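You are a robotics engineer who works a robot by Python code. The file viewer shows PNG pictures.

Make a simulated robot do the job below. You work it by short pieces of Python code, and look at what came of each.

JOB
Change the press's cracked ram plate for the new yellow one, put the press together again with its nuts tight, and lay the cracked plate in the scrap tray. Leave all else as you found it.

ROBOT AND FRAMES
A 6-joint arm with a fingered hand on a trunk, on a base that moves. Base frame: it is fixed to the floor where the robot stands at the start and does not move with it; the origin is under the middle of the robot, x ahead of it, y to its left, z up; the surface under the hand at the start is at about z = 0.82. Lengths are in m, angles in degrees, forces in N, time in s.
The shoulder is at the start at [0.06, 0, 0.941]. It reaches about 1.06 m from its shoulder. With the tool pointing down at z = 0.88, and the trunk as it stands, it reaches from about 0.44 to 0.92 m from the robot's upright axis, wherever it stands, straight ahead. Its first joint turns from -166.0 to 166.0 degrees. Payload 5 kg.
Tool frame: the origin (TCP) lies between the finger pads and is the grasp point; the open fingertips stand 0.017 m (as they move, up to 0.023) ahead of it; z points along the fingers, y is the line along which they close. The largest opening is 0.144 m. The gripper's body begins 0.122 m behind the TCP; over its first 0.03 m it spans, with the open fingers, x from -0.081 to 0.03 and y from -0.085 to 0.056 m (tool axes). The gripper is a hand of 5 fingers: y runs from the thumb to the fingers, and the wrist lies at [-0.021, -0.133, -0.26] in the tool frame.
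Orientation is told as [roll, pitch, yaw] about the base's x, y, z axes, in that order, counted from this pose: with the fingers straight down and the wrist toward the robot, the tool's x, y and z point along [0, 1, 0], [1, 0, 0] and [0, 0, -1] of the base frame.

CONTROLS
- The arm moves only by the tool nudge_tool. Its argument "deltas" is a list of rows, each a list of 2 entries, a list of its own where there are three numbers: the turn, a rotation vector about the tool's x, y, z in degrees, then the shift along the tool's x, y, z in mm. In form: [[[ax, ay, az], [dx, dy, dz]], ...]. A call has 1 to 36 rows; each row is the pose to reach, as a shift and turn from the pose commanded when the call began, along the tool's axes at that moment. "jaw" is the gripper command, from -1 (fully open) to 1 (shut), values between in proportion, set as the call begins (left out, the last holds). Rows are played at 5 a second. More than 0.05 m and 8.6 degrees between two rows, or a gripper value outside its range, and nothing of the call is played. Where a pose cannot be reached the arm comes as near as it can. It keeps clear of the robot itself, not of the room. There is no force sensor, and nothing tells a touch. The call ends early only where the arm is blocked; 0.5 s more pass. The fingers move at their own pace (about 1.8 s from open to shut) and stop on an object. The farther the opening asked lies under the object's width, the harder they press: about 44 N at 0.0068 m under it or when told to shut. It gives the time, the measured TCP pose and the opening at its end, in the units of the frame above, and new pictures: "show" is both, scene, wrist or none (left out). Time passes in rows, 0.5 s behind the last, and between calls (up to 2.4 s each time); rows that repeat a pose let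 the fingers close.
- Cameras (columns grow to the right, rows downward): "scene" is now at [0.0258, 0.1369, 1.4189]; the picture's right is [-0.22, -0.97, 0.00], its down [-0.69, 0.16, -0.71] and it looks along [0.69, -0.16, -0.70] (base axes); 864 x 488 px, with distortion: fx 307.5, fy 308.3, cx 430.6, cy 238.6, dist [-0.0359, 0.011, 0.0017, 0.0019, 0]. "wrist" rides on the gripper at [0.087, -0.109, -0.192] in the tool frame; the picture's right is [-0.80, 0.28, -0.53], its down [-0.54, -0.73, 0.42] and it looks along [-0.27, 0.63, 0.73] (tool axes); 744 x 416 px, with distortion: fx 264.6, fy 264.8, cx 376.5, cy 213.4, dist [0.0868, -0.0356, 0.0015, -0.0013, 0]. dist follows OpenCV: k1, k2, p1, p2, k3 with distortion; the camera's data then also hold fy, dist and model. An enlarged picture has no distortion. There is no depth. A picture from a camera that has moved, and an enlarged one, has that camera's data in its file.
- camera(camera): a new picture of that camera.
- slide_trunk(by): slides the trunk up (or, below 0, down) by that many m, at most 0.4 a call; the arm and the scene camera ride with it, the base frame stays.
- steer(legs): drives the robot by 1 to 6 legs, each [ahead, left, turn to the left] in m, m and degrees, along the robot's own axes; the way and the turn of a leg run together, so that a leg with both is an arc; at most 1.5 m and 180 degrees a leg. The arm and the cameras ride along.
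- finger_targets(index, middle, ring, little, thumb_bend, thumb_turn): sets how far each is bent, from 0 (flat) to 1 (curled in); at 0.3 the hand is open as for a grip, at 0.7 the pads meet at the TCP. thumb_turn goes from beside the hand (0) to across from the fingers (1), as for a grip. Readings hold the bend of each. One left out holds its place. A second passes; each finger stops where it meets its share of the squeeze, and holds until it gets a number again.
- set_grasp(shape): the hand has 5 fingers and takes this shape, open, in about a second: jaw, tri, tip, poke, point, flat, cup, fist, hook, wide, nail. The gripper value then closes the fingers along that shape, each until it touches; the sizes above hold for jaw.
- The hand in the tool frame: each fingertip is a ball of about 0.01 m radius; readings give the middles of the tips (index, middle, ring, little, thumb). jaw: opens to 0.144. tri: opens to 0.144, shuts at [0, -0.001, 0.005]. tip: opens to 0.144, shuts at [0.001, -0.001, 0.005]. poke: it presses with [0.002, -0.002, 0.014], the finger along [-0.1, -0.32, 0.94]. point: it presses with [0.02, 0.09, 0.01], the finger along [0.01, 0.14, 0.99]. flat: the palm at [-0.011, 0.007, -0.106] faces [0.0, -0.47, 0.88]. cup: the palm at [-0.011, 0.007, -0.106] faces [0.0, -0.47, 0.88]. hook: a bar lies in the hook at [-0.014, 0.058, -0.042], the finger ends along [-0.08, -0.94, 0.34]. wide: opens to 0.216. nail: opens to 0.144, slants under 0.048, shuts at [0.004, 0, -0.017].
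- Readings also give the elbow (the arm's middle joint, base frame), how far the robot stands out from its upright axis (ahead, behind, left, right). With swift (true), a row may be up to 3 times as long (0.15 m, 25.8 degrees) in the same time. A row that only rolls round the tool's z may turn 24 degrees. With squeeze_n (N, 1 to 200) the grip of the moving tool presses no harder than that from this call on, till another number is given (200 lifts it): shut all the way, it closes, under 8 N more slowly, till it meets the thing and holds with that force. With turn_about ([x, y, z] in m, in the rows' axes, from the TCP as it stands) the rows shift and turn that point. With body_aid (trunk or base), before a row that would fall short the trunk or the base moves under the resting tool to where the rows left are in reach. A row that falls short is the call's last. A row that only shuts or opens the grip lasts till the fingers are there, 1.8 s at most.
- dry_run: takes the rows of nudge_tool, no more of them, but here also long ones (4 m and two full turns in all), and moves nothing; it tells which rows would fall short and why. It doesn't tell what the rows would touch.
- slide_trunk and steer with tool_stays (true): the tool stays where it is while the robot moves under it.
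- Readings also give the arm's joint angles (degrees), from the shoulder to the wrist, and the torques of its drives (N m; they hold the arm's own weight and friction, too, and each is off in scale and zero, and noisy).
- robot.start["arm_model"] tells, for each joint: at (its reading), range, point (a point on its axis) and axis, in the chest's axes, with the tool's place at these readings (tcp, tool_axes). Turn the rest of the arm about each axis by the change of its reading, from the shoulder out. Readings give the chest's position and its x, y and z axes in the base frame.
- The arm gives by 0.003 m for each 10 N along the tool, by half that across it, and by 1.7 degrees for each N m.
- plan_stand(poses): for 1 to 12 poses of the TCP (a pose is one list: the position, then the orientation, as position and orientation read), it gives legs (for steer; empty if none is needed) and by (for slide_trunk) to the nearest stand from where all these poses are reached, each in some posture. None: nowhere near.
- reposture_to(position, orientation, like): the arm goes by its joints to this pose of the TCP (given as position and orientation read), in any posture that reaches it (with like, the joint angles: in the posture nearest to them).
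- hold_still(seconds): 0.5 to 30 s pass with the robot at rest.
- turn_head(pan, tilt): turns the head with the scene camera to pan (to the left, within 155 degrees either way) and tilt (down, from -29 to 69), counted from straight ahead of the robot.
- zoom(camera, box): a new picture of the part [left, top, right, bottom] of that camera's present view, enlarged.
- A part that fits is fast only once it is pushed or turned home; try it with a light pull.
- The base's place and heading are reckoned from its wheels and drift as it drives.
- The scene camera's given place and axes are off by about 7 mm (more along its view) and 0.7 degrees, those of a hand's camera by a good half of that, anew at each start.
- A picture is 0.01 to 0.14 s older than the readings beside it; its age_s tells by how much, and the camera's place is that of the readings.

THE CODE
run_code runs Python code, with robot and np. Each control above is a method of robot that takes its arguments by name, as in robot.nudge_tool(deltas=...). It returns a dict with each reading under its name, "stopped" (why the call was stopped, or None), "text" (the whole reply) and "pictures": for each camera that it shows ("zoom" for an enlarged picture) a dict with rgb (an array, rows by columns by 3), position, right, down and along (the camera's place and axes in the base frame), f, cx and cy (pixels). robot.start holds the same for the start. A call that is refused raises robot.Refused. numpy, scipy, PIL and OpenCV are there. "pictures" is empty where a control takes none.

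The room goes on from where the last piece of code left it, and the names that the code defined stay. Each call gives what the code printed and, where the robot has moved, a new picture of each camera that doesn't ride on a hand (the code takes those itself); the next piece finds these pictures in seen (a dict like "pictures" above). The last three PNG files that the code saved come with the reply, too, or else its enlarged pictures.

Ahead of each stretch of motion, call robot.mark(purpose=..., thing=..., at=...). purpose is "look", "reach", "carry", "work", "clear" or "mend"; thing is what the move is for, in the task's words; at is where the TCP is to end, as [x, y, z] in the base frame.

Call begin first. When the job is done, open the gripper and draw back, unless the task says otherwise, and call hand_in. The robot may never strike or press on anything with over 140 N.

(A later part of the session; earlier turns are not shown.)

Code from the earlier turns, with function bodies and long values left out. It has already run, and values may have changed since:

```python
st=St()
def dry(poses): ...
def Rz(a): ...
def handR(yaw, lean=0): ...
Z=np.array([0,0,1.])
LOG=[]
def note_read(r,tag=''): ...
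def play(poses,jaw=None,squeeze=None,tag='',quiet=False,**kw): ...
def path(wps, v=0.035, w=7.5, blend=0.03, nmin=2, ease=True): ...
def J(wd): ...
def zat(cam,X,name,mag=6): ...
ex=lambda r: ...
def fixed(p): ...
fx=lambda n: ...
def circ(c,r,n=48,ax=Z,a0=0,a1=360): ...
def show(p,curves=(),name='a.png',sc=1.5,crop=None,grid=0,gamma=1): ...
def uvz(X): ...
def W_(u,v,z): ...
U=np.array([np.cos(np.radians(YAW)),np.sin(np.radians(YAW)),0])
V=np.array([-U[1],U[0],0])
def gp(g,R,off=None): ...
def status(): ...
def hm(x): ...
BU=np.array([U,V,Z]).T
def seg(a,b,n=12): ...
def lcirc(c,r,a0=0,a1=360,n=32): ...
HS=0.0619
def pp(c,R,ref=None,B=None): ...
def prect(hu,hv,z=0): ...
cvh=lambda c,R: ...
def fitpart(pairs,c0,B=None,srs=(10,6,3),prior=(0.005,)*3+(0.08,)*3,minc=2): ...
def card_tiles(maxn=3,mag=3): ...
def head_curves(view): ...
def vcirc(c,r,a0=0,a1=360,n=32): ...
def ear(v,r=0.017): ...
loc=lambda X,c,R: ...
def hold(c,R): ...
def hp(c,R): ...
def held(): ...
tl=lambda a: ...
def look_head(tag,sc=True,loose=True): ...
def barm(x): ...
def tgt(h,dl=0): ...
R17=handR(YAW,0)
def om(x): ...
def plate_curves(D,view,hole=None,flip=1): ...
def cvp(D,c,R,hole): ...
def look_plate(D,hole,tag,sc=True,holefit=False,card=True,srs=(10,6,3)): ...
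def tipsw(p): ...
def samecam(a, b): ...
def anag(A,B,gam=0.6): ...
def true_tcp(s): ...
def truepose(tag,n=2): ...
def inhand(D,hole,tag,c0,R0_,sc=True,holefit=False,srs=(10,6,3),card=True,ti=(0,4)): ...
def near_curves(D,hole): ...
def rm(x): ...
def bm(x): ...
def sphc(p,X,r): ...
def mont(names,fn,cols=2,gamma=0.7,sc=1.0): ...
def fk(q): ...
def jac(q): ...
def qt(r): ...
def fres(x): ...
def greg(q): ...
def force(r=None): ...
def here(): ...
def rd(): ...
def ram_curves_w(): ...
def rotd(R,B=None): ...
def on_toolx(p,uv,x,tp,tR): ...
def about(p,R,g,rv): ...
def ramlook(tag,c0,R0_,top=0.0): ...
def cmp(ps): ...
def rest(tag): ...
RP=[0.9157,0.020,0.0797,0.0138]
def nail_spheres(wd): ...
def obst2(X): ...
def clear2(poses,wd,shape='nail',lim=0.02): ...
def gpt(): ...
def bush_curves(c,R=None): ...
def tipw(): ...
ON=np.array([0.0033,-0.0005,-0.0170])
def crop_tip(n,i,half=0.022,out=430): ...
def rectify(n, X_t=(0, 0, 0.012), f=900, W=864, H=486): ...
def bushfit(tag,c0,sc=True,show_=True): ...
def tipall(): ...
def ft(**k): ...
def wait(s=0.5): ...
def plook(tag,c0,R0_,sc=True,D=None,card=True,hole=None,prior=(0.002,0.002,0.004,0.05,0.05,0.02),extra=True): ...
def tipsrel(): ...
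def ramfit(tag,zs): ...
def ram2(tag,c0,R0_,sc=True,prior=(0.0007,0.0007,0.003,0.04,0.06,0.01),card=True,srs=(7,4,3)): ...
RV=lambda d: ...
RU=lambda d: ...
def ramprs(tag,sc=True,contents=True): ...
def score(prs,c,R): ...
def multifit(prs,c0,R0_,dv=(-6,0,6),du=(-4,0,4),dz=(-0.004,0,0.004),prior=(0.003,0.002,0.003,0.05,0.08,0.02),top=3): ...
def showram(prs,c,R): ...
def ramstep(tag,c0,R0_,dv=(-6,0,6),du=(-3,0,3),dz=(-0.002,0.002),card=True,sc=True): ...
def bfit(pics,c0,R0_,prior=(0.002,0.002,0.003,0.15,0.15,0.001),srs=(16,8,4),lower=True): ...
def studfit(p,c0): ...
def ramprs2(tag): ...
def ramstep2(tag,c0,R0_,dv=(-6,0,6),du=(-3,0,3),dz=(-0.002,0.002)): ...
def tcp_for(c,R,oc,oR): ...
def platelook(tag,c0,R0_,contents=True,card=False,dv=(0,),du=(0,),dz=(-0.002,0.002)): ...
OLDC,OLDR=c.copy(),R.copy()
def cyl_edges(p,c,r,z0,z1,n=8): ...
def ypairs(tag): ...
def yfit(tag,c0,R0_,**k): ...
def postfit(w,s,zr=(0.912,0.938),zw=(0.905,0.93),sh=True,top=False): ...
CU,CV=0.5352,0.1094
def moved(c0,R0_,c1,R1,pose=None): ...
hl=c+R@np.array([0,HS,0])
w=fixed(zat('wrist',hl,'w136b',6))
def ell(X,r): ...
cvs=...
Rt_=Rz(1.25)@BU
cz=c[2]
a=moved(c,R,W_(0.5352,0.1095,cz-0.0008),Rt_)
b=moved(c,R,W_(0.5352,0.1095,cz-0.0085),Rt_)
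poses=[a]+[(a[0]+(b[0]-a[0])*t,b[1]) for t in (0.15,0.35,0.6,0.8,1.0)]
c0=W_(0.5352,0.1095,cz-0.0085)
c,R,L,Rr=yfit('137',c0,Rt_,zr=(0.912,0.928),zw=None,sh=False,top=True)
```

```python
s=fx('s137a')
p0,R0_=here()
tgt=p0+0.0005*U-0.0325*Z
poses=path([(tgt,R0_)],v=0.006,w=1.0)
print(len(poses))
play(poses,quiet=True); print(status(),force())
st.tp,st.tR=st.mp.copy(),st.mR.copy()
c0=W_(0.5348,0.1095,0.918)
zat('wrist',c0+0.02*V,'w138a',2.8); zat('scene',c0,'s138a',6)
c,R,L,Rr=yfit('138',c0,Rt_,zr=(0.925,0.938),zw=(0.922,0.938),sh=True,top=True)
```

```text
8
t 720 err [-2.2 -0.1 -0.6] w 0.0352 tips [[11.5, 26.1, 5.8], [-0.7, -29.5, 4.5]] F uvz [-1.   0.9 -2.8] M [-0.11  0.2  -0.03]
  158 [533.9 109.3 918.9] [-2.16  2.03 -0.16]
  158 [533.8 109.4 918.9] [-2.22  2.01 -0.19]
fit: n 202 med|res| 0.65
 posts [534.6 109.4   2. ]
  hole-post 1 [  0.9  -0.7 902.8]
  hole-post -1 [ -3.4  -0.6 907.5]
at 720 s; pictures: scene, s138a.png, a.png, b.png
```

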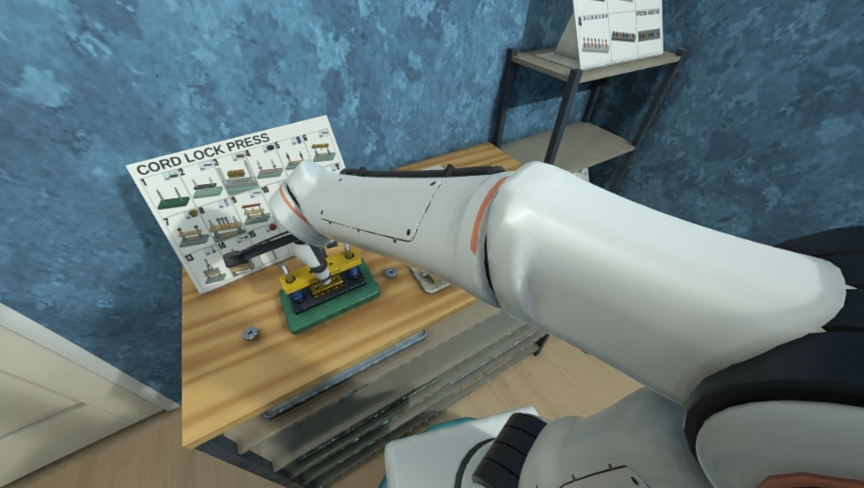

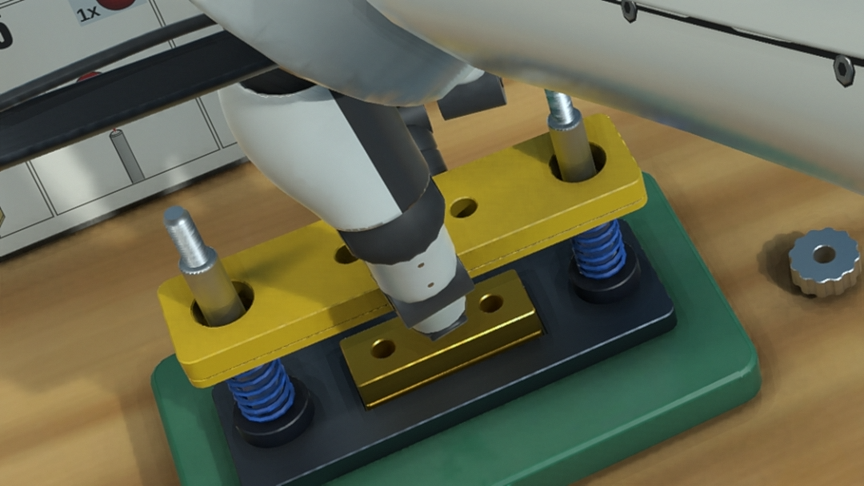

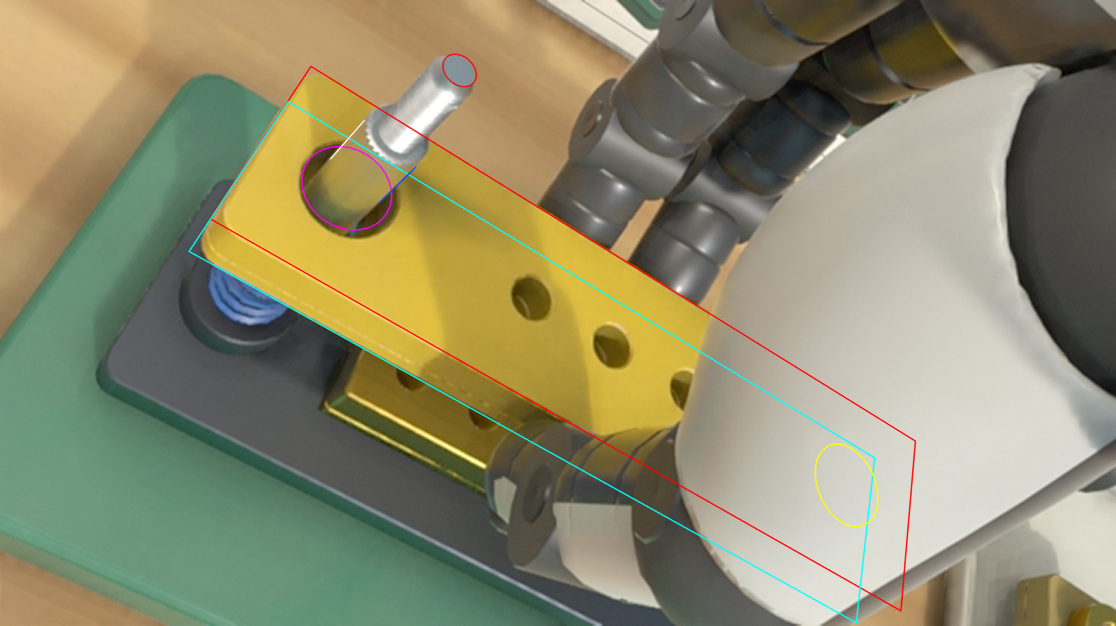

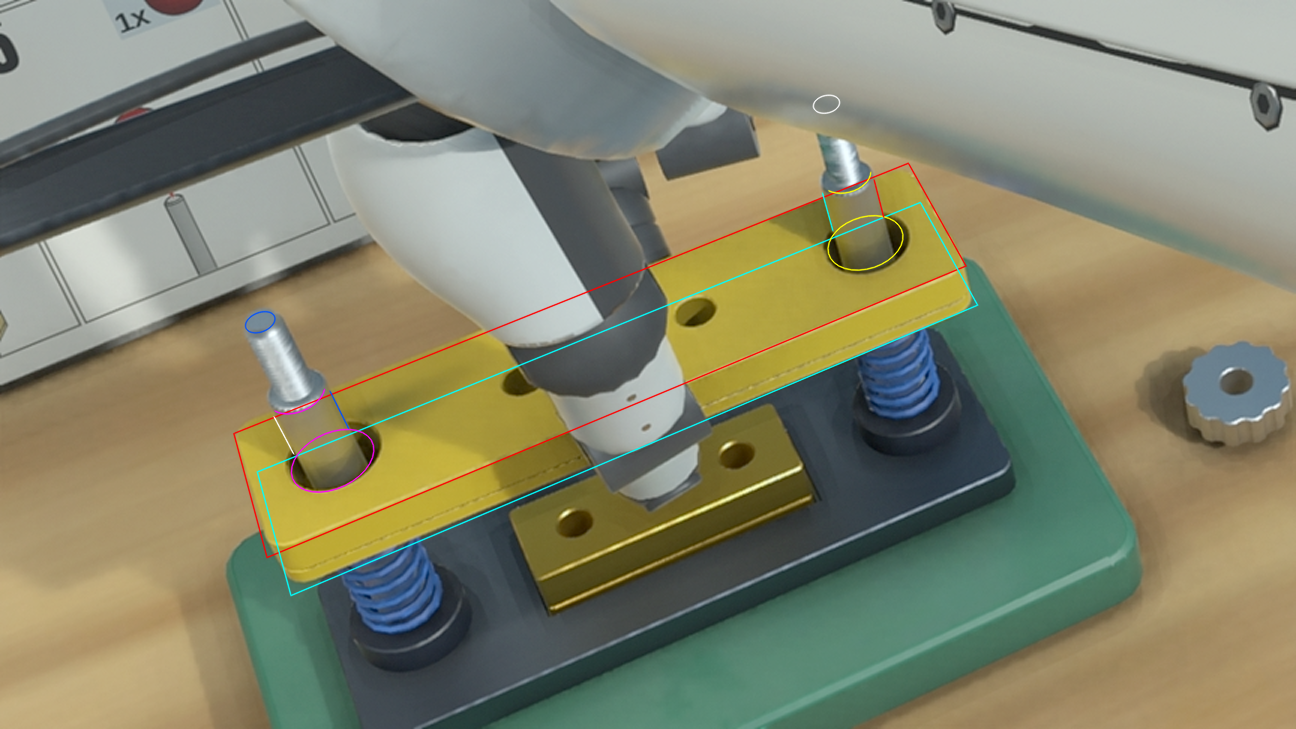

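```python
e=LOG[-1]
for i,e in enumerate(LOG):
    t=np.array(e['r']['fingertips'])
    if t[0,2]<-0.008 and t[4,2]<-0.008 and t[1,2]<-0.04:
        r=e['r']; print(i,'t%.0f'%r['clock'],(uvz(np.array(r['position']))*1000).round(1),'cz %.4f'%e['cp'][2],np.round(r['orientation'],0),'w %.4f'%r['width'],(t[[0,4]]*1000).round(1).tolist())
```

```text
116 t422 [536.7 111.3 954. ] cz 0.9535 [ 0.  0. 17.] w 0.0420 [[4.1, 31.6, -16.5], [1.4, -33.3, -18.3]]
117 t423 [537.6 109.7 913.9] cz 0.9150 [ 0.  0. 17.] w 0.0421 [[4.1, 31.6, -16.5], [1.4, -33.3, -18.3]]
118 t425 [538.  109.6 914. ] cz 0.9150 [ 0.  0. 17.] w 0.0229 [[3.4, 19.6, -17.2], [4.5, -20.7, -18.5]]
119 t426 [538.3 109.5 923.4] cz 0.9240 [ 0.  0. 17.] w 0.0180 [[3.7, 18.1, -15.4], [3.2, -21.0, -18.6]]
120 t428 [538.6 109.3 953.4] cz 0.9540 [ 0.  0. 17.] w 0.0181 [[3.7, 18.1, -15.4], [3.2, -21.0, -18.6]]
121 t433 [ 520.8 -196.8  837.4] cz 0.8377 [  0.   0. 107.] w 0.0181 [[3.7, 18.1, -15.4], [3.2, -21.0, -18.6]]
122 t434 [ 521.9 -197.8  824.5] cz 0.8227 [  0.   0. 107.] w 0.0183 [[4.3, 18.7, -15.5], [2.6, -22.0, -18.7]]
123 t437 [ 520.7 -198.1  861.8] cz 0.8627 [  1.   0. 107.] w 0.0409 [[3.3, 30.4, -16.1], [2.7, -31.7, -18.4]]
124 t441 [537.8 112.7 982.6] cz 0.9817 [ 0.  0. 17.] w 0.0410 [[3.3, 30.4, -16.1], [2.7, -31.7, -18.4]]
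139 t482 [536.6 101.  889.6] cz 0.8888 [-25.   0.  17.] w 0.0455 [[2.3, 34.0, -16.2], [1.8, -35.1, -17.8]]
140 t484 [536.5 101.5 887.5] cz 0.8888 [-25.   0.  17.] w 0.0342 [[3.3, 26.3, -15.9], [3.1, -28.2, -18.1]]
141 t484 [537.5 103.  891.9] cz 0.8888 [-25.  -0.  16.] w 0.0308 [[2.6, 23.2, -16.1], [3.1, -26.5, -18.9]]
142 t489 [537.7 102.5 893.5] cz 0.8933 [-24.   0.  17.] w 0.0308 [[2.6, 23.2, -16.1], [3.1, -26.5, -18.9]]
143 t503 [536.5 103.1 898.3] cz 0.8959 [-22.   0.  16.] w 0.0307 [[3.0, 24.0, -17.9], [3.1, -26.5, -18.9]]
144 t510 [537.4 103.3 896.4] cz 0.8959 [-22.   0.  17.] w 0.0308 [[2.8, 24.3, -16.2], [2.5, -25.8, -17.5]]
145 t511 [537.1 102.5 895.7] cz 0.8959 [-23.  -0.  17.] w 0.0293 [[2.6, 24.0, -16.1], [2.5, -25.8, -17.5]]
146 t513 [537.7 102.3 910.2] cz 0.9097 [-22.   0.  17.] w 0.0291 [[2.6, 24.0, -16.1], [3.9, -26.1, -17.8]]
147 t515 [537.2 104.1 948.7] cz 0.9462 [-18.   0.  17.] w 0.0109 [[4.3, 13.5, -15.3], [2.9, -17.3, -18.0]]
148 t518 [536.   53.2 923. ] cz 0.9231 [15.  0. 17.] w 0.0329 [[2.9, 28.0, -15.2], [3.0, -28.5, -18.5]]
149 t520 [536.3  51.1 910.4] cz 0.9108 [15.  0. 17.] w 0.0329 [[2.9, 28.0, -15.2], [3.0, -28.5, -18.5]]
150 t521 [537.6  50.  913.5] cz 0.9108 [15.  0. 17.] w 0.0185 [[3.4, 20.4, -15.9], [3.1, -20.2, -17.0]]
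151 t522 [536.4  51.4 925.3] cz 0.9248 [15.  0. 17.] w 0.0103 [[4.0, 13.4, -17.4], [4.4, -15.7, -18.1]]
160 t542 [536.6  48.2 914.6] cz 0.9137 [ 3. -0. 17.] w 0.0278 [[3.1, 24.8, -15.7], [2.8, -25.9, -17.2]]
161 t543 [535.5  48.2 909.9] cz 0.9105 [ 3. -0. 17.] w 0.0278 [[3.1, 24.8, -15.7], [2.8, -25.9, -17.2]]
162 t544 [538.4  46.9 913.3] cz 0.9105 [ 3. -0. 17.] w 0.0160 [[3.9, 17.1, -15.7], [2.9, -23.0, -17.8]]
163 t550 [535.7  50.  928.6] cz 0.9295 [ 8.  0. 17.] w 0.0408 [[2.2, 32.2, -15.6], [1.8, -31.7, -18.2]]
at 720 s; pictures: none, as the robot has not moved
```

```python
R62=handR(62)
bN=W_(0.4556,-0.126,0.8534); bF=W_(0.5794,-0.128,0.8534)
p0,R0_=here()
hov=gp(bN+0.075*Z,R62,ON)
rel=[(p0-0.001*Z,R0_),(p0-0.002*Z,R0_),(p0-0.002*Z,R0_),(p0-0.002*Z,R0_)]
st.p=rel[-1][0].copy()
up=path([(p0+0.085*Z,R0_),(W_(0.50,0.0,1.0),handR(40)),hov],v=0.03,w=7,blend=0.02)
st.p=p0.copy()
poses=rel+up
print(len(poses),clear2(poses,0.05,'tri'),dry(poses))
print([ (uvz(p)*1000).round(0).tolist() for p,_ in poses])
```

```text
19 {'stack': (0, 0), 'studR': (-7, 1), 'postR': (12, 1), 'punch': (13, 4)} every row is in reach
fingertips at the last pose, as now bent (base frame): [[0.476, 0.04, 0.906], [0.498, 0.029, 0.907], [0.502, -0.01, 1.005], [0.517, -0.02, 1.012], [0.461, -0.014, 0.908]]
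[[538.0, 110.0, 915.0], [538.0, 110.0, 914.0], [538.0, 110.0, 914.0], [538.0, 110.0, 914.0], [538.0, 110.0, 923.0], [538.0, 110.0, 942.0], [538.0, 110.0, 970.0], [537.0, 106.0, 994.0], [530.0, 86.0, 1001.0], [521.0, 60.0, 1000.0], [512.0, 33.0, 1000.0], [503.0, 7.0, 999.0], [495.0, -17.0, 989.0], [487.0, -39.0, 973.0], [480.0, -61.0, 958.0], [473.0, -83.0, 942.0], [466.0, -106.0, 927.0], [461.0, -121.0, 917.0], [458.0, -128.0, 911.0]]
at 720 s; pictures: scene
```

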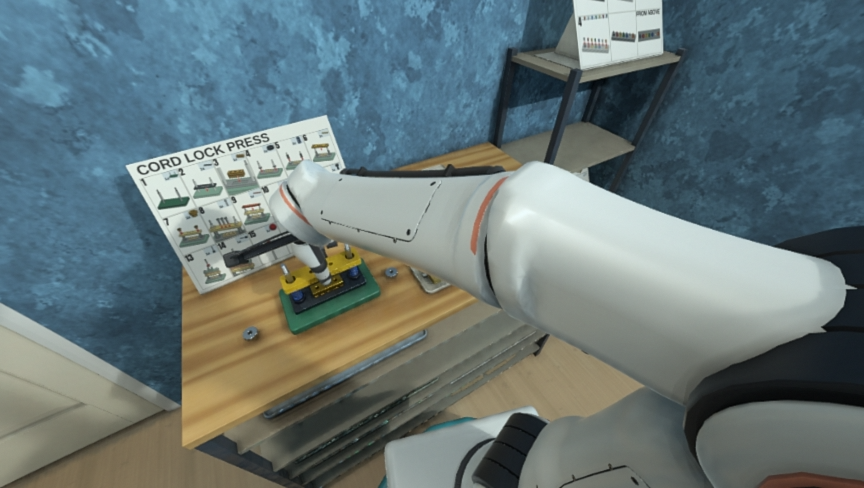

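```python
rel=[(p0-0.001*Z,R0_)]*4
robot.mark(purpose='clear',thing='new yellow ram plate',at=list(map(float,p0+0.085*Z)))
play(rel+up[:4],jaw=J(0.052),quiet=True); print(status(),force())
zat('scene',W_(CU,CV,0.915),'s139a',6)
```

```text
t 722 err [-0.6  0.4  1.8] w 0.0520 tips [[12.1, 34.8, 5.9], [0.0, -37.1, 4.3]] F uvz [ 0.5 -0.6  0.4] M [ 0.17 -0.1   0.08]
at 722 s; pictures: scene, s139a.png
```

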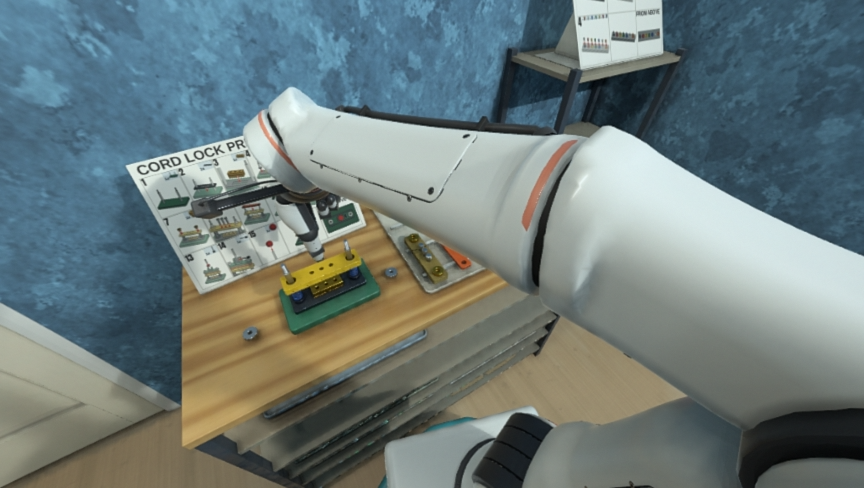

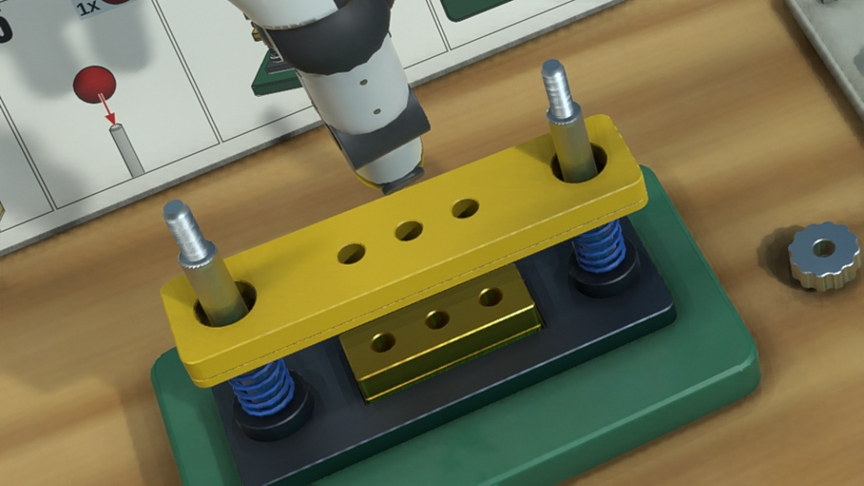

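```python
truepose('139')
c0=W_(0.5348,0.1094,0.9157)
w=fixed(zat('wrist',c0+0.02*V+0.015*Z,'w139a',3.5)); s=fx('s139a')
(L,Rr),m=postfit(w,s,zr=(0.922,0.938),zw=(0.922,0.938),sh=True,top=True)
hu,hv,th=RP[1:4]
PR=[(w,ram_curves_w()+[lcirc([0,k*0.0199,0],0.0049) for k in (-1,0,1)]),(s,[seg([-hu,-hv+0.008,z],[-hu,hv-0.008,z]) for z in (0,-th)]+[seg([hu,-0.05,0],[hu,0.05,0]),seg([-0.014,hv,0],[0.014,hv,0]),seg([-0.014,-hv,0],[0.014,-hv,0])]+[lcirc([0,k*0.0199,0],0.0049) for k in (-1,0,1)])]
YC,YR=multifit(PR,c0,Rz(0.8)@BU,dv=(0,),du=(0,),dz=(-0.001,0.001),prior=(0.002,0.002,0.002,0.02,0.02,0.02),top=2)
cv=cvp(RP,YC,YR,0.0093)+[YC+lcirc([0,k*0.0199,0],0.0049)@YR.T for k in (-1,0,1)]
show(w,cv+[e for q,e in m if q is w],'a.png',gamma=0.7); show(s,cv+[e for q,e in m if q is s],'b.png',gamma=0.7)
so=fixed(zat('scene',OLDC,'s139b',6))
for b in (bN,bF): bfit([so],b,BU,prior=(0.003,0.003,0.0001,0.001,0.001,0.001))
show(so,bush_curves(bN)+bush_curves(bF),'c.png',gamma=0.7)
```

```text
true-cmd uvz mm [-1.   0.8  1.2] z 0.9948
fit: n 205 med|res| 0.48
 posts [534.6 109.3   1.1]
  188 [534.7 108.7 915.1] [-0.7   0.67  0.57]
  188 [534.7 108.7 915. ] [-0.62  0.51  0.58]
fit: n 85 med|res| 0.46
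 bushing top [ 457.1 -124.7  853.4] [-0. -0. -0.]
fit: n 60 med|res| 1.17
 bushing top [ 581.4 -129.3  853.4] [-0.  0. -0.]
at 722 s; pictures: b.png, s139b.png, c.png
```

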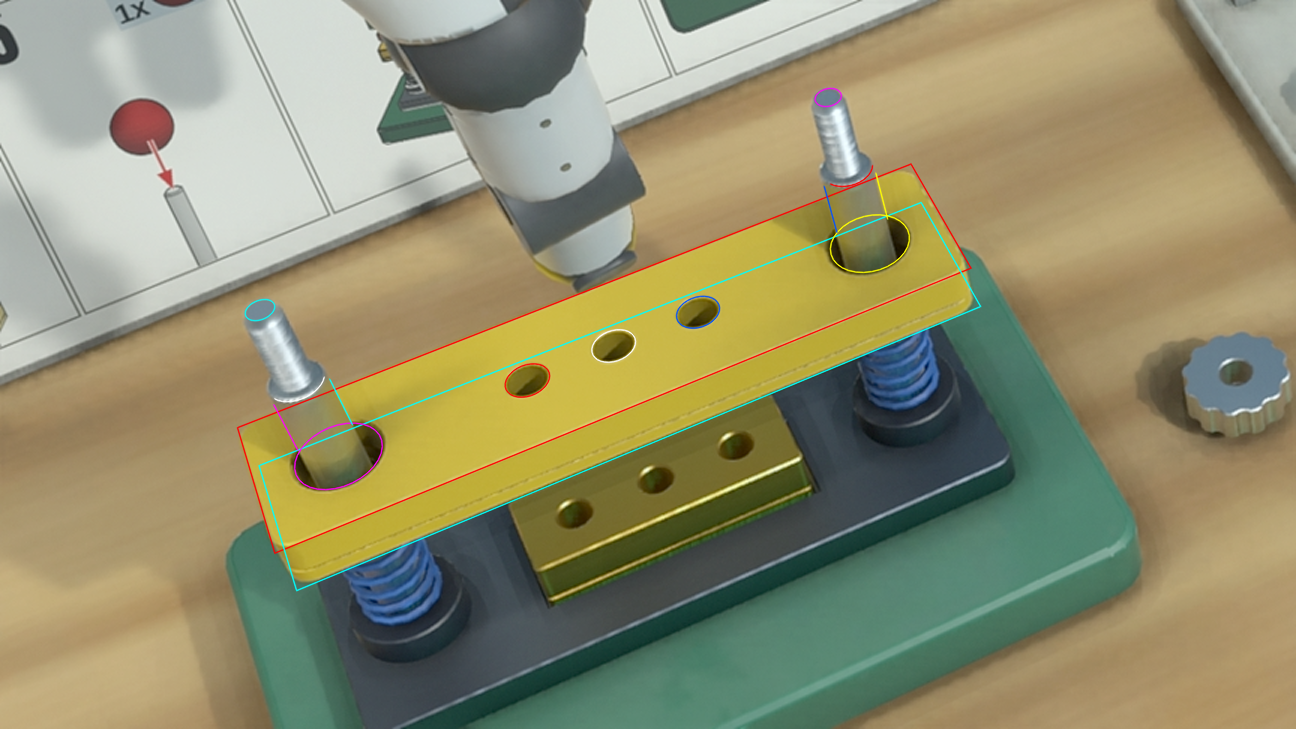

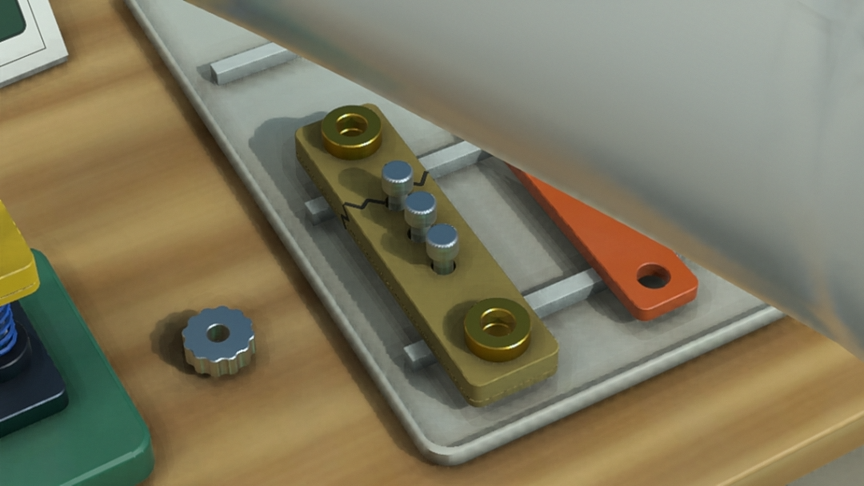

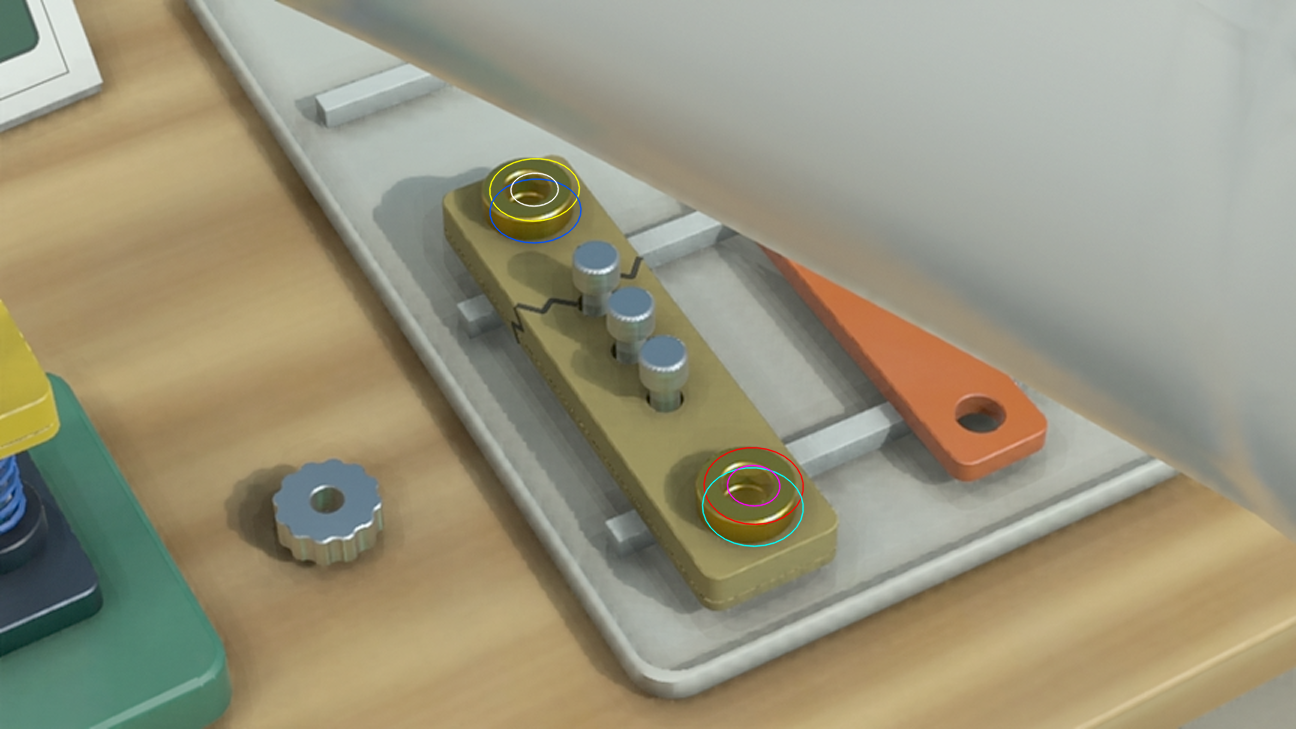

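```python
CU,CV=0.5346,0.1093; POSTL,POSTR=L.copy(),Rr.copy()
bN=W_(0.4568,-0.1250,0.8534); bF=W_(0.5806,-0.1272,0.8534)
hov=gp(bN+0.058*Z,R62,ON)
poses=path([(W_(0.50,0.0,0.997),handR(40)),hov],v=0.032,w=7,blend=0.02)
print(len(poses),clear2(poses,0.052,'tri'))
robot.mark(purpose='reach',thing='first bushing',at=list(map(float,gp(bN+0.004*Z,R62,ON)[0])))
play(poses,quiet=True)
note_read(robot.set_grasp(shape='nail')); print(status(),force())
def bushlook(tag,b0,mag=4,card=False,free=False,scene=False):
    if card: truepose(tag)
    else: st.tp,st.tR=st.mp.copy(),st.mR.copy()
    pics=[fixed(zat('wrist',b0,'w'+tag+'a',mag))]
    if scene: pics.append(fixed(zat('scene',b0,'s'+tag+'a',6)))
    pr=(0.002,0.002,0.003,0.15,0.15,0.001) if free else (0.003,0.003,0.0001,0.001,0.001,0.001)
    c,R=bfit(pics,b0,BU,prior=pr)
    for p,n in zip(pics,('a.png','b.png')): show(p,bush_curves(c,R),n,gamma=0.7)
    return c,R
c,R=bushlook('140',bN)
```

```text
11 {'studR': (17, 3)}
t 726 err [-0.8 -0.   2. ] w 0.1401 tips [[-0.7, 77.1, 5.5], [-0.3, -83.0, 3.1]] F uvz [ 0.2  0.9 -2.7] M [ 0.17 -0.13  0.01]
fit: n 85 med|res| 0.74
 bushing top [ 456.  -124.9  853.4] [-0.   -0.01 -0.  ]
at 726 s; pictures: scene, w140a.png, a.png
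```

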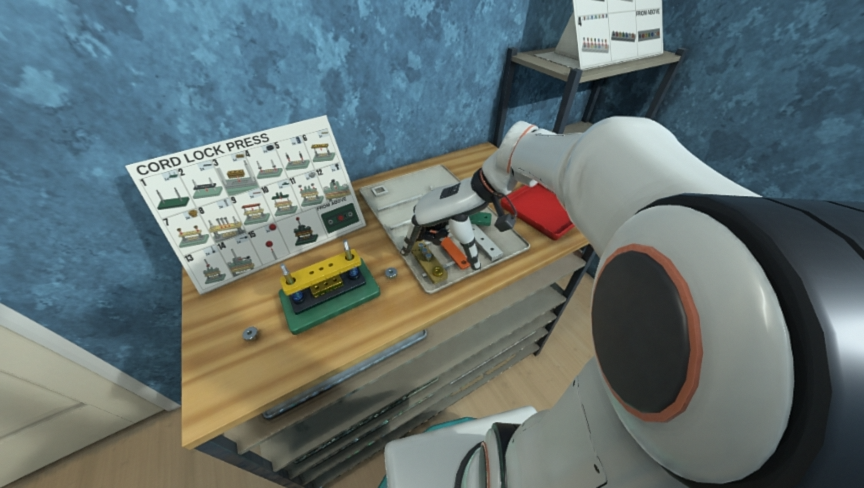

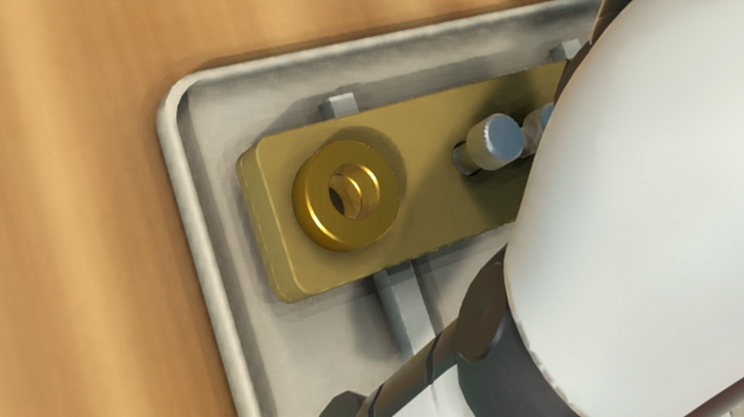

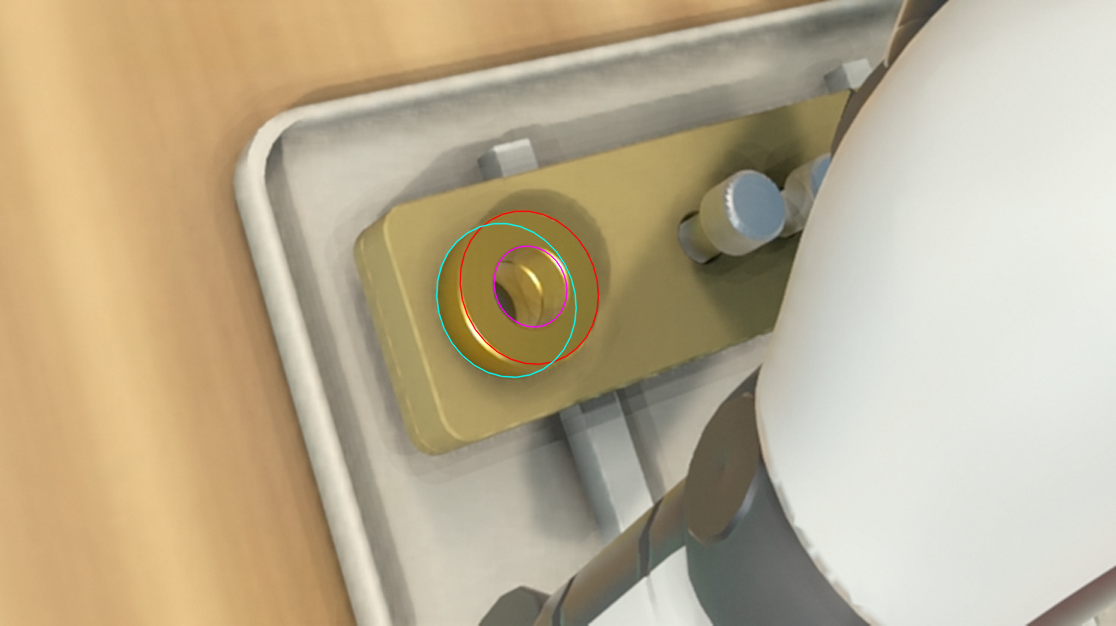

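```python
bN=W_(0.4562,-0.1249,0.8534)
def err_h(): e=st.mp-st.p; e[2]=0; return e
g=gp(W_(0.4562,-0.1249,0.8572),R62,ON); g=(g[0]+0.0005*U,g[1])
p0=st.p.copy()
zs=[0.893,0.888,0.882,0.875,0.867,0.859,0.852,0.846,0.8425,0.8408,0.8402]
poses=[(np.r_[(p0+(g[0]-p0)*min(1,(i+1)/4))[:2],z],R62) for i,z in enumerate(zs)]
play(poses,jaw=J(0.034),squeeze=5,quiet=True); print(status(),force(),uvz(st.mp))
st.tp,st.tR=st.mp.copy(),st.mR.copy(); print(tipw())
w=zat('wrist',bN,'w141a',5); s=zat('scene',bN,'s141a',6)
```

```text
t 729 err [-2.7 -1.1  1. ] w 0.0357 tips [[2.8, 28.6, -15.8], [2.6, -29.5, -17.8]] F uvz [ 0.8  1.1 -4.3] M [ 0.19 -0.19 -0.05] [ 0.4565 -0.1271  0.8412]
[[474.7, -104.9, 857.0], [433.8, -146.1, 859.0]]
at 729 s; pictures: scene, w141a.png, s141a.png
```

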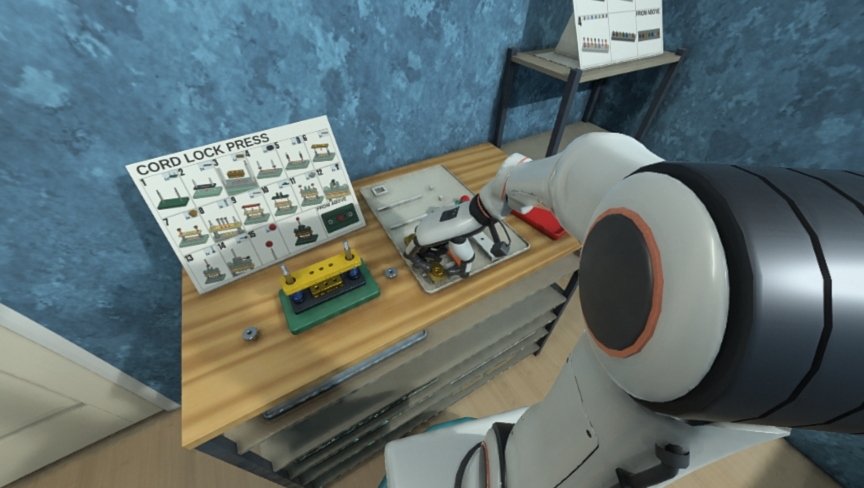

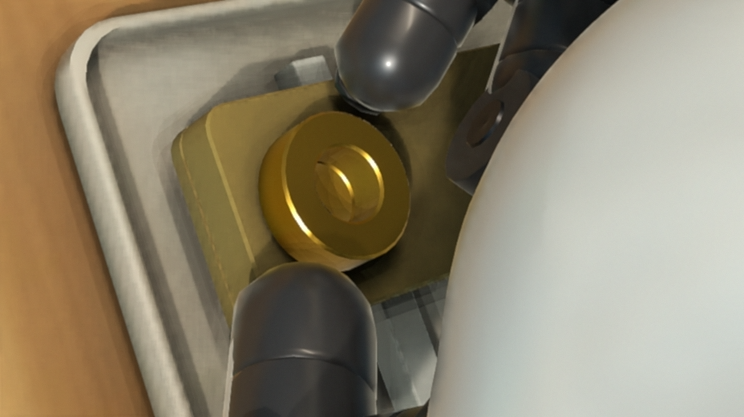

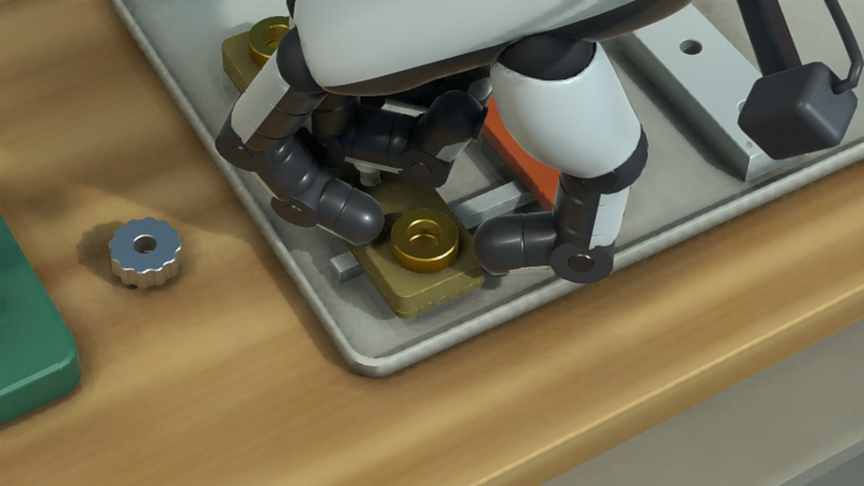

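```python
p1=st.p+0.002*U+0.0006*V
play([(p1,R62),(p1,R62)],jaw=1,squeeze=5,quiet=True); print(status(),force(),uvz(st.mp))
st.tp,st.tR=st.mp.copy(),st.mR.copy(); print(tipw())
w=zat('wrist',bN,'w142a',5); s=zat('scene',bN,'s142a',6)
```

```text
t 730 err [-1.5 -0.3  0.9] w 0.0218 tips [[4.2, 19.9, -16.4], [2.5, -22.6, -18.1]] F uvz [ 1.   1.5 -3.1] M [ 0.2  -0.01  0.03] [ 0.4598 -0.1261  0.8411]
[[470.9, -109.1, 857.5], [442.1, -140.4, 859.2]]
at 729 s; pictures: scene, w142a.png, s142a.png
```

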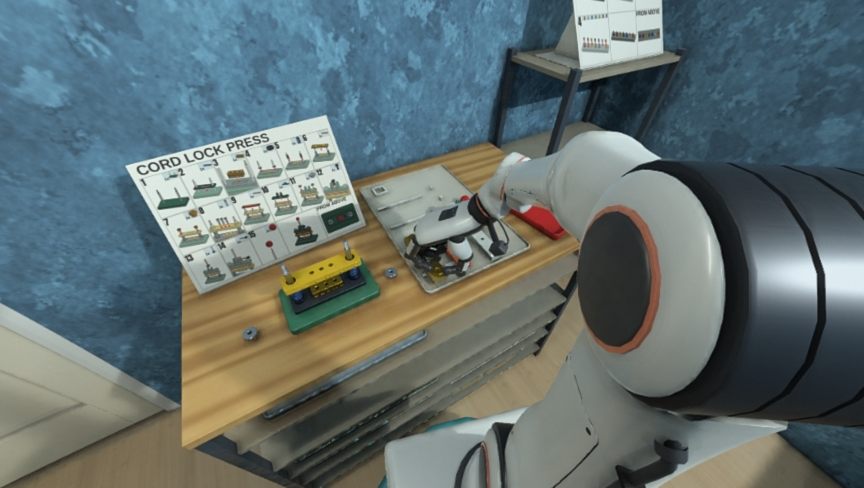

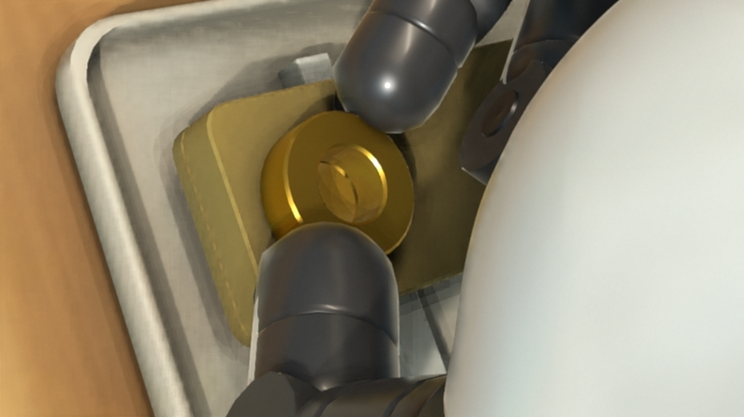

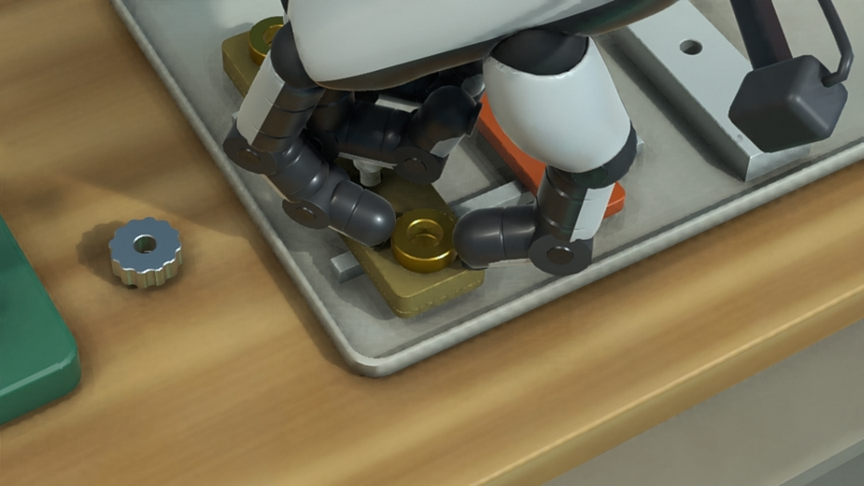

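```python
p0=st.p.copy()
robot.mark(purpose='carry',thing='first bushing',at=list(map(float,gp(POSTL+0.930*Z,R17,ON)[0])))
play([(p0+dz*Z,R62) for dz in (0.001,0.003,0.006,0.011,0.018,0.026)],quiet=True); print(status(),force(),uvz(st.mp))
c,R=bushlook('143',bN+0.025*Z,mag=5,free=True,scene=True)
print(tipw())
```

```text
t 731 err [-2.5 -1.4 -1.5] w 0.0179 tips [[3.9, 18.1, -15.6], [2.5, -22.6, -18.1]] F uvz [ 1.9  0.8 -5. ] M [ 0.19 -0.03 -0.  ] [ 0.4585 -0.1269  0.8647]
fit: n 141 med|res| 0.49
 bushing top [ 454.9 -126.7  877.1] [ 5.34 -9.57  0.  ]
[[468.6, -111.3, 880.3], [440.8, -141.1, 882.8]]
at 731 s; pictures: scene, s143a.png, a.png, b.png
```

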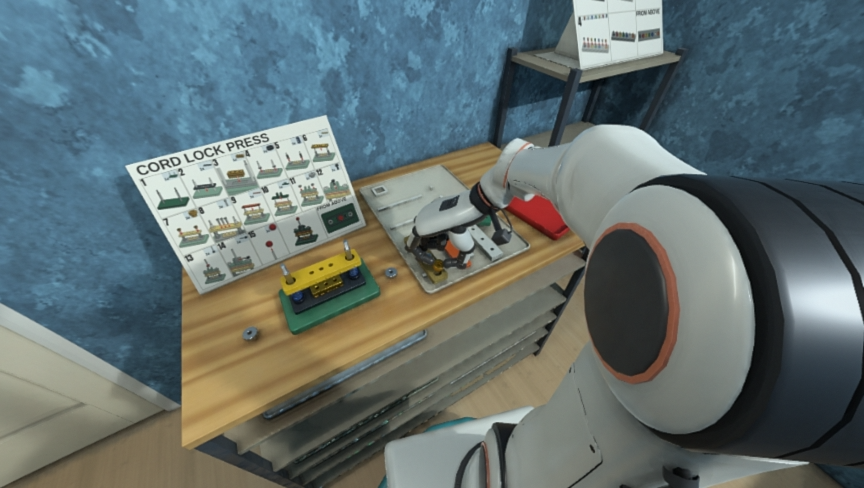

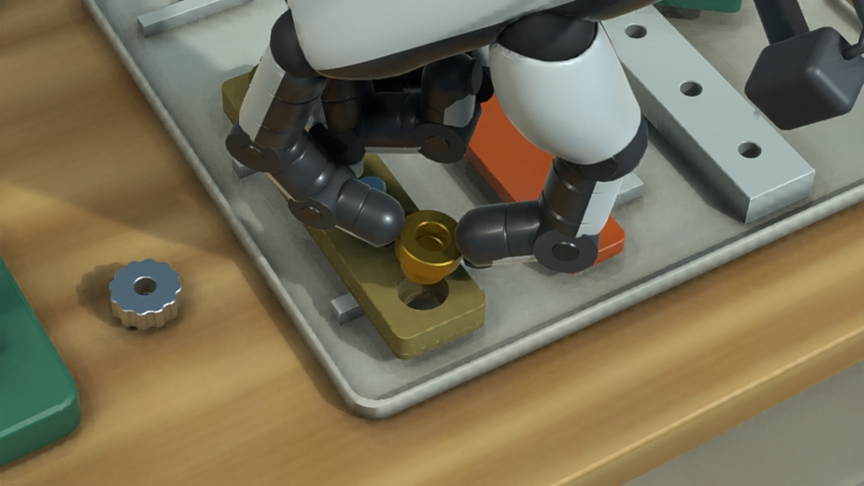

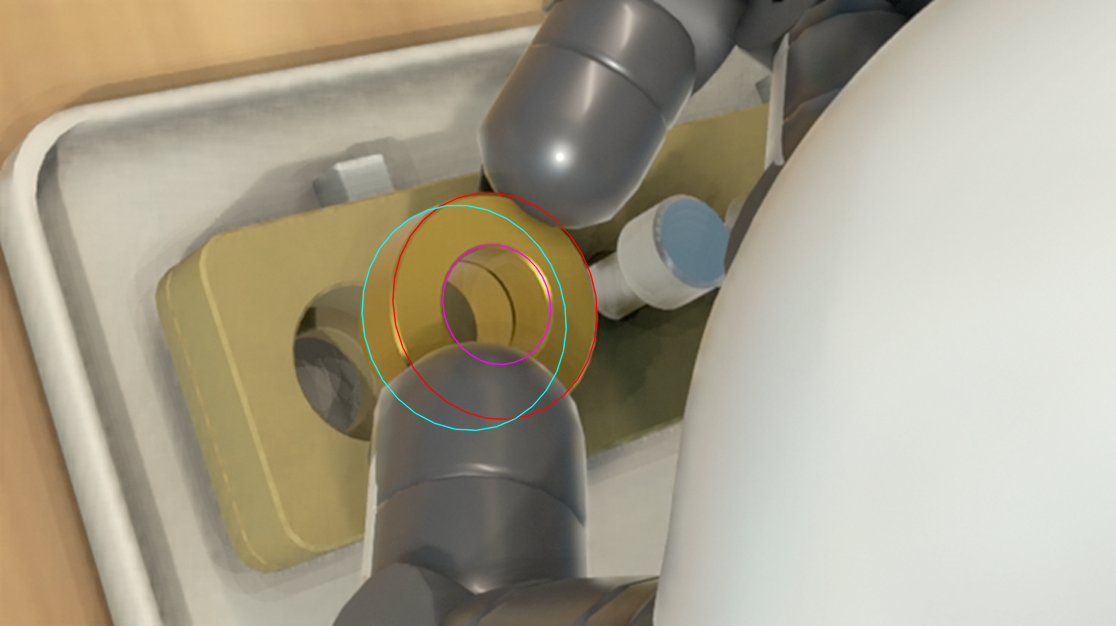

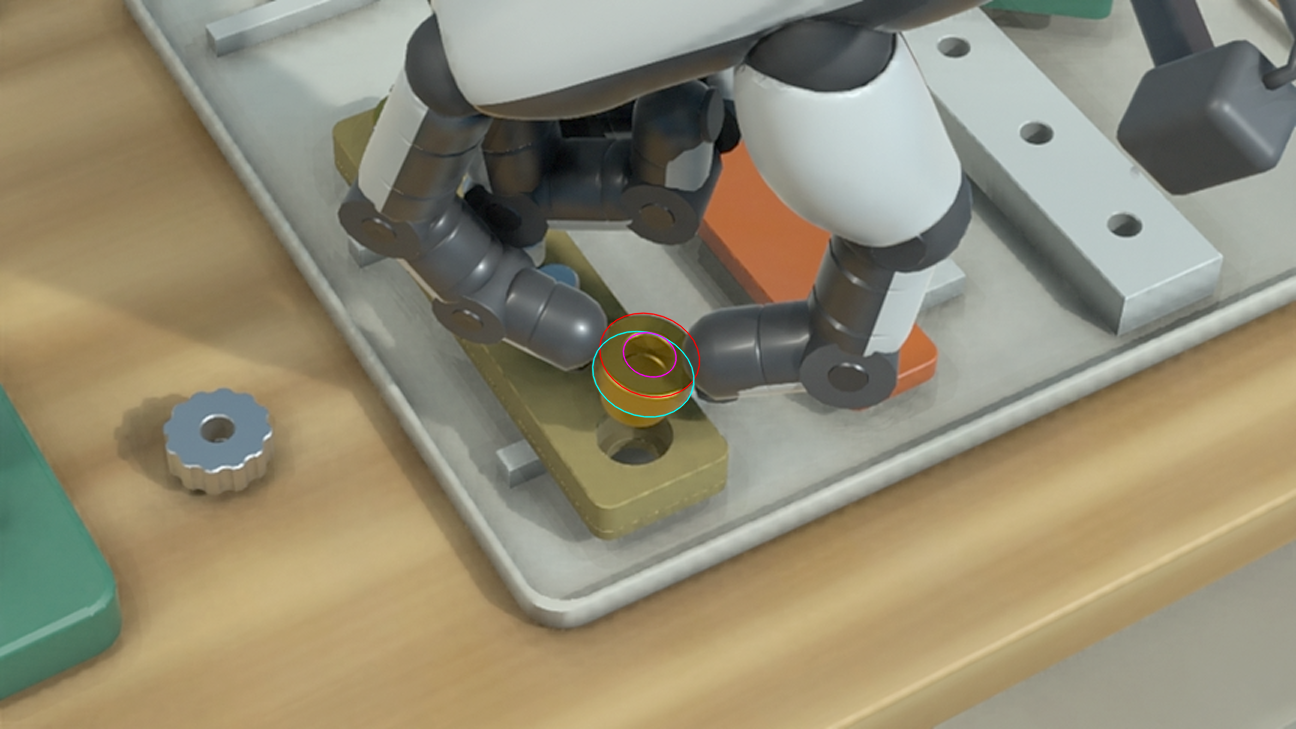

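```python
def set_inhand(c,R): st.oc=st.tR.T@(c-st.tp); st.oa=st.tR.T@R[:,2]
def upright(cw,yaw,oc=None,oa=None):
    oc=st.oc if oc is None else oc; oa=st.oa if oa is None else oa
    Rh=handR(yaw); a=Rh@oa; k=np.cross(a,Z); Q=ex(k/max(np.linalg.norm(k),1e-9)*np.arcsin(np.linalg.norm(k))); Rh=Q@Rh
    return (cw-Rh@oc,Rh)
set_inhand(c,R); print(st.oc,st.oa)
tg=upright(POSTL+0.9885*Z,100); tg=(tg[0]+0.001*U,tg[1])
mid=upright(W_(0.485,-0.03,0.975),78)
mid2=upright(W_(0.525,0.135,1.0),97)
poses=path([(st.p+0.02*Z,st.R),mid,mid2,tg],v=0.028,w=5,blend=0.03)
print(len(poses),clear2(poses,0.02),dry(poses))
print([(uvz(p+R_@st.oc)*1000).round(0).tolist() for p,R_ in poses])
low=[upright(POSTL+z*Z,100) for z in (0.96,0.943,0.93)]
for l in low: print(clear2([l],0.02),clear2([l],0.036))
```

```text
[ 0.0027 -0.0024 -0.0124] [ 0.0503 -0.1829 -0.9819]
15 {'studR': (16, 7)} every row is in reach
fingertips at the last pose, as now bent (base frame): [[0.455, 0.34, 0.988], [0.476, 0.334, 1.055], [0.501, 0.336, 1.064], [0.517, 0.339, 1.071], [0.464, 0.301, 0.998]]
[[458.0, -126.0, 888.0], [460.0, -117.0, 901.0], [465.0, -99.0, 920.0], [471.0, -78.0, 937.0], [477.0, -57.0, 954.0], [483.0, -35.0, 968.0], [490.0, -11.0, 977.0], [496.0, 15.0, 982.0], [502.0, 41.0, 986.0], [509.0, 68.0, 990.0], [515.0, 94.0, 994.0], [521.0, 120.0, 997.0], [528.0, 146.0, 995.0], [532.0, 163.0, 991.0], [534.0, 171.0, 988.0]]
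{'studL': (15, 0)} {}
{'studL': (9, 0), 'postL': (17, 0)} {'studL': (9, 0)}
{'stack': (10, 0), 'studL': (5, 0), 'postL': (11, 0), 'punch': (11, 0)} {'stack': (16, 0), 'studL': (5, 0), 'postL': (14, 0), 'punch': (11, 0)}
at 731 s; pictures: scene
```

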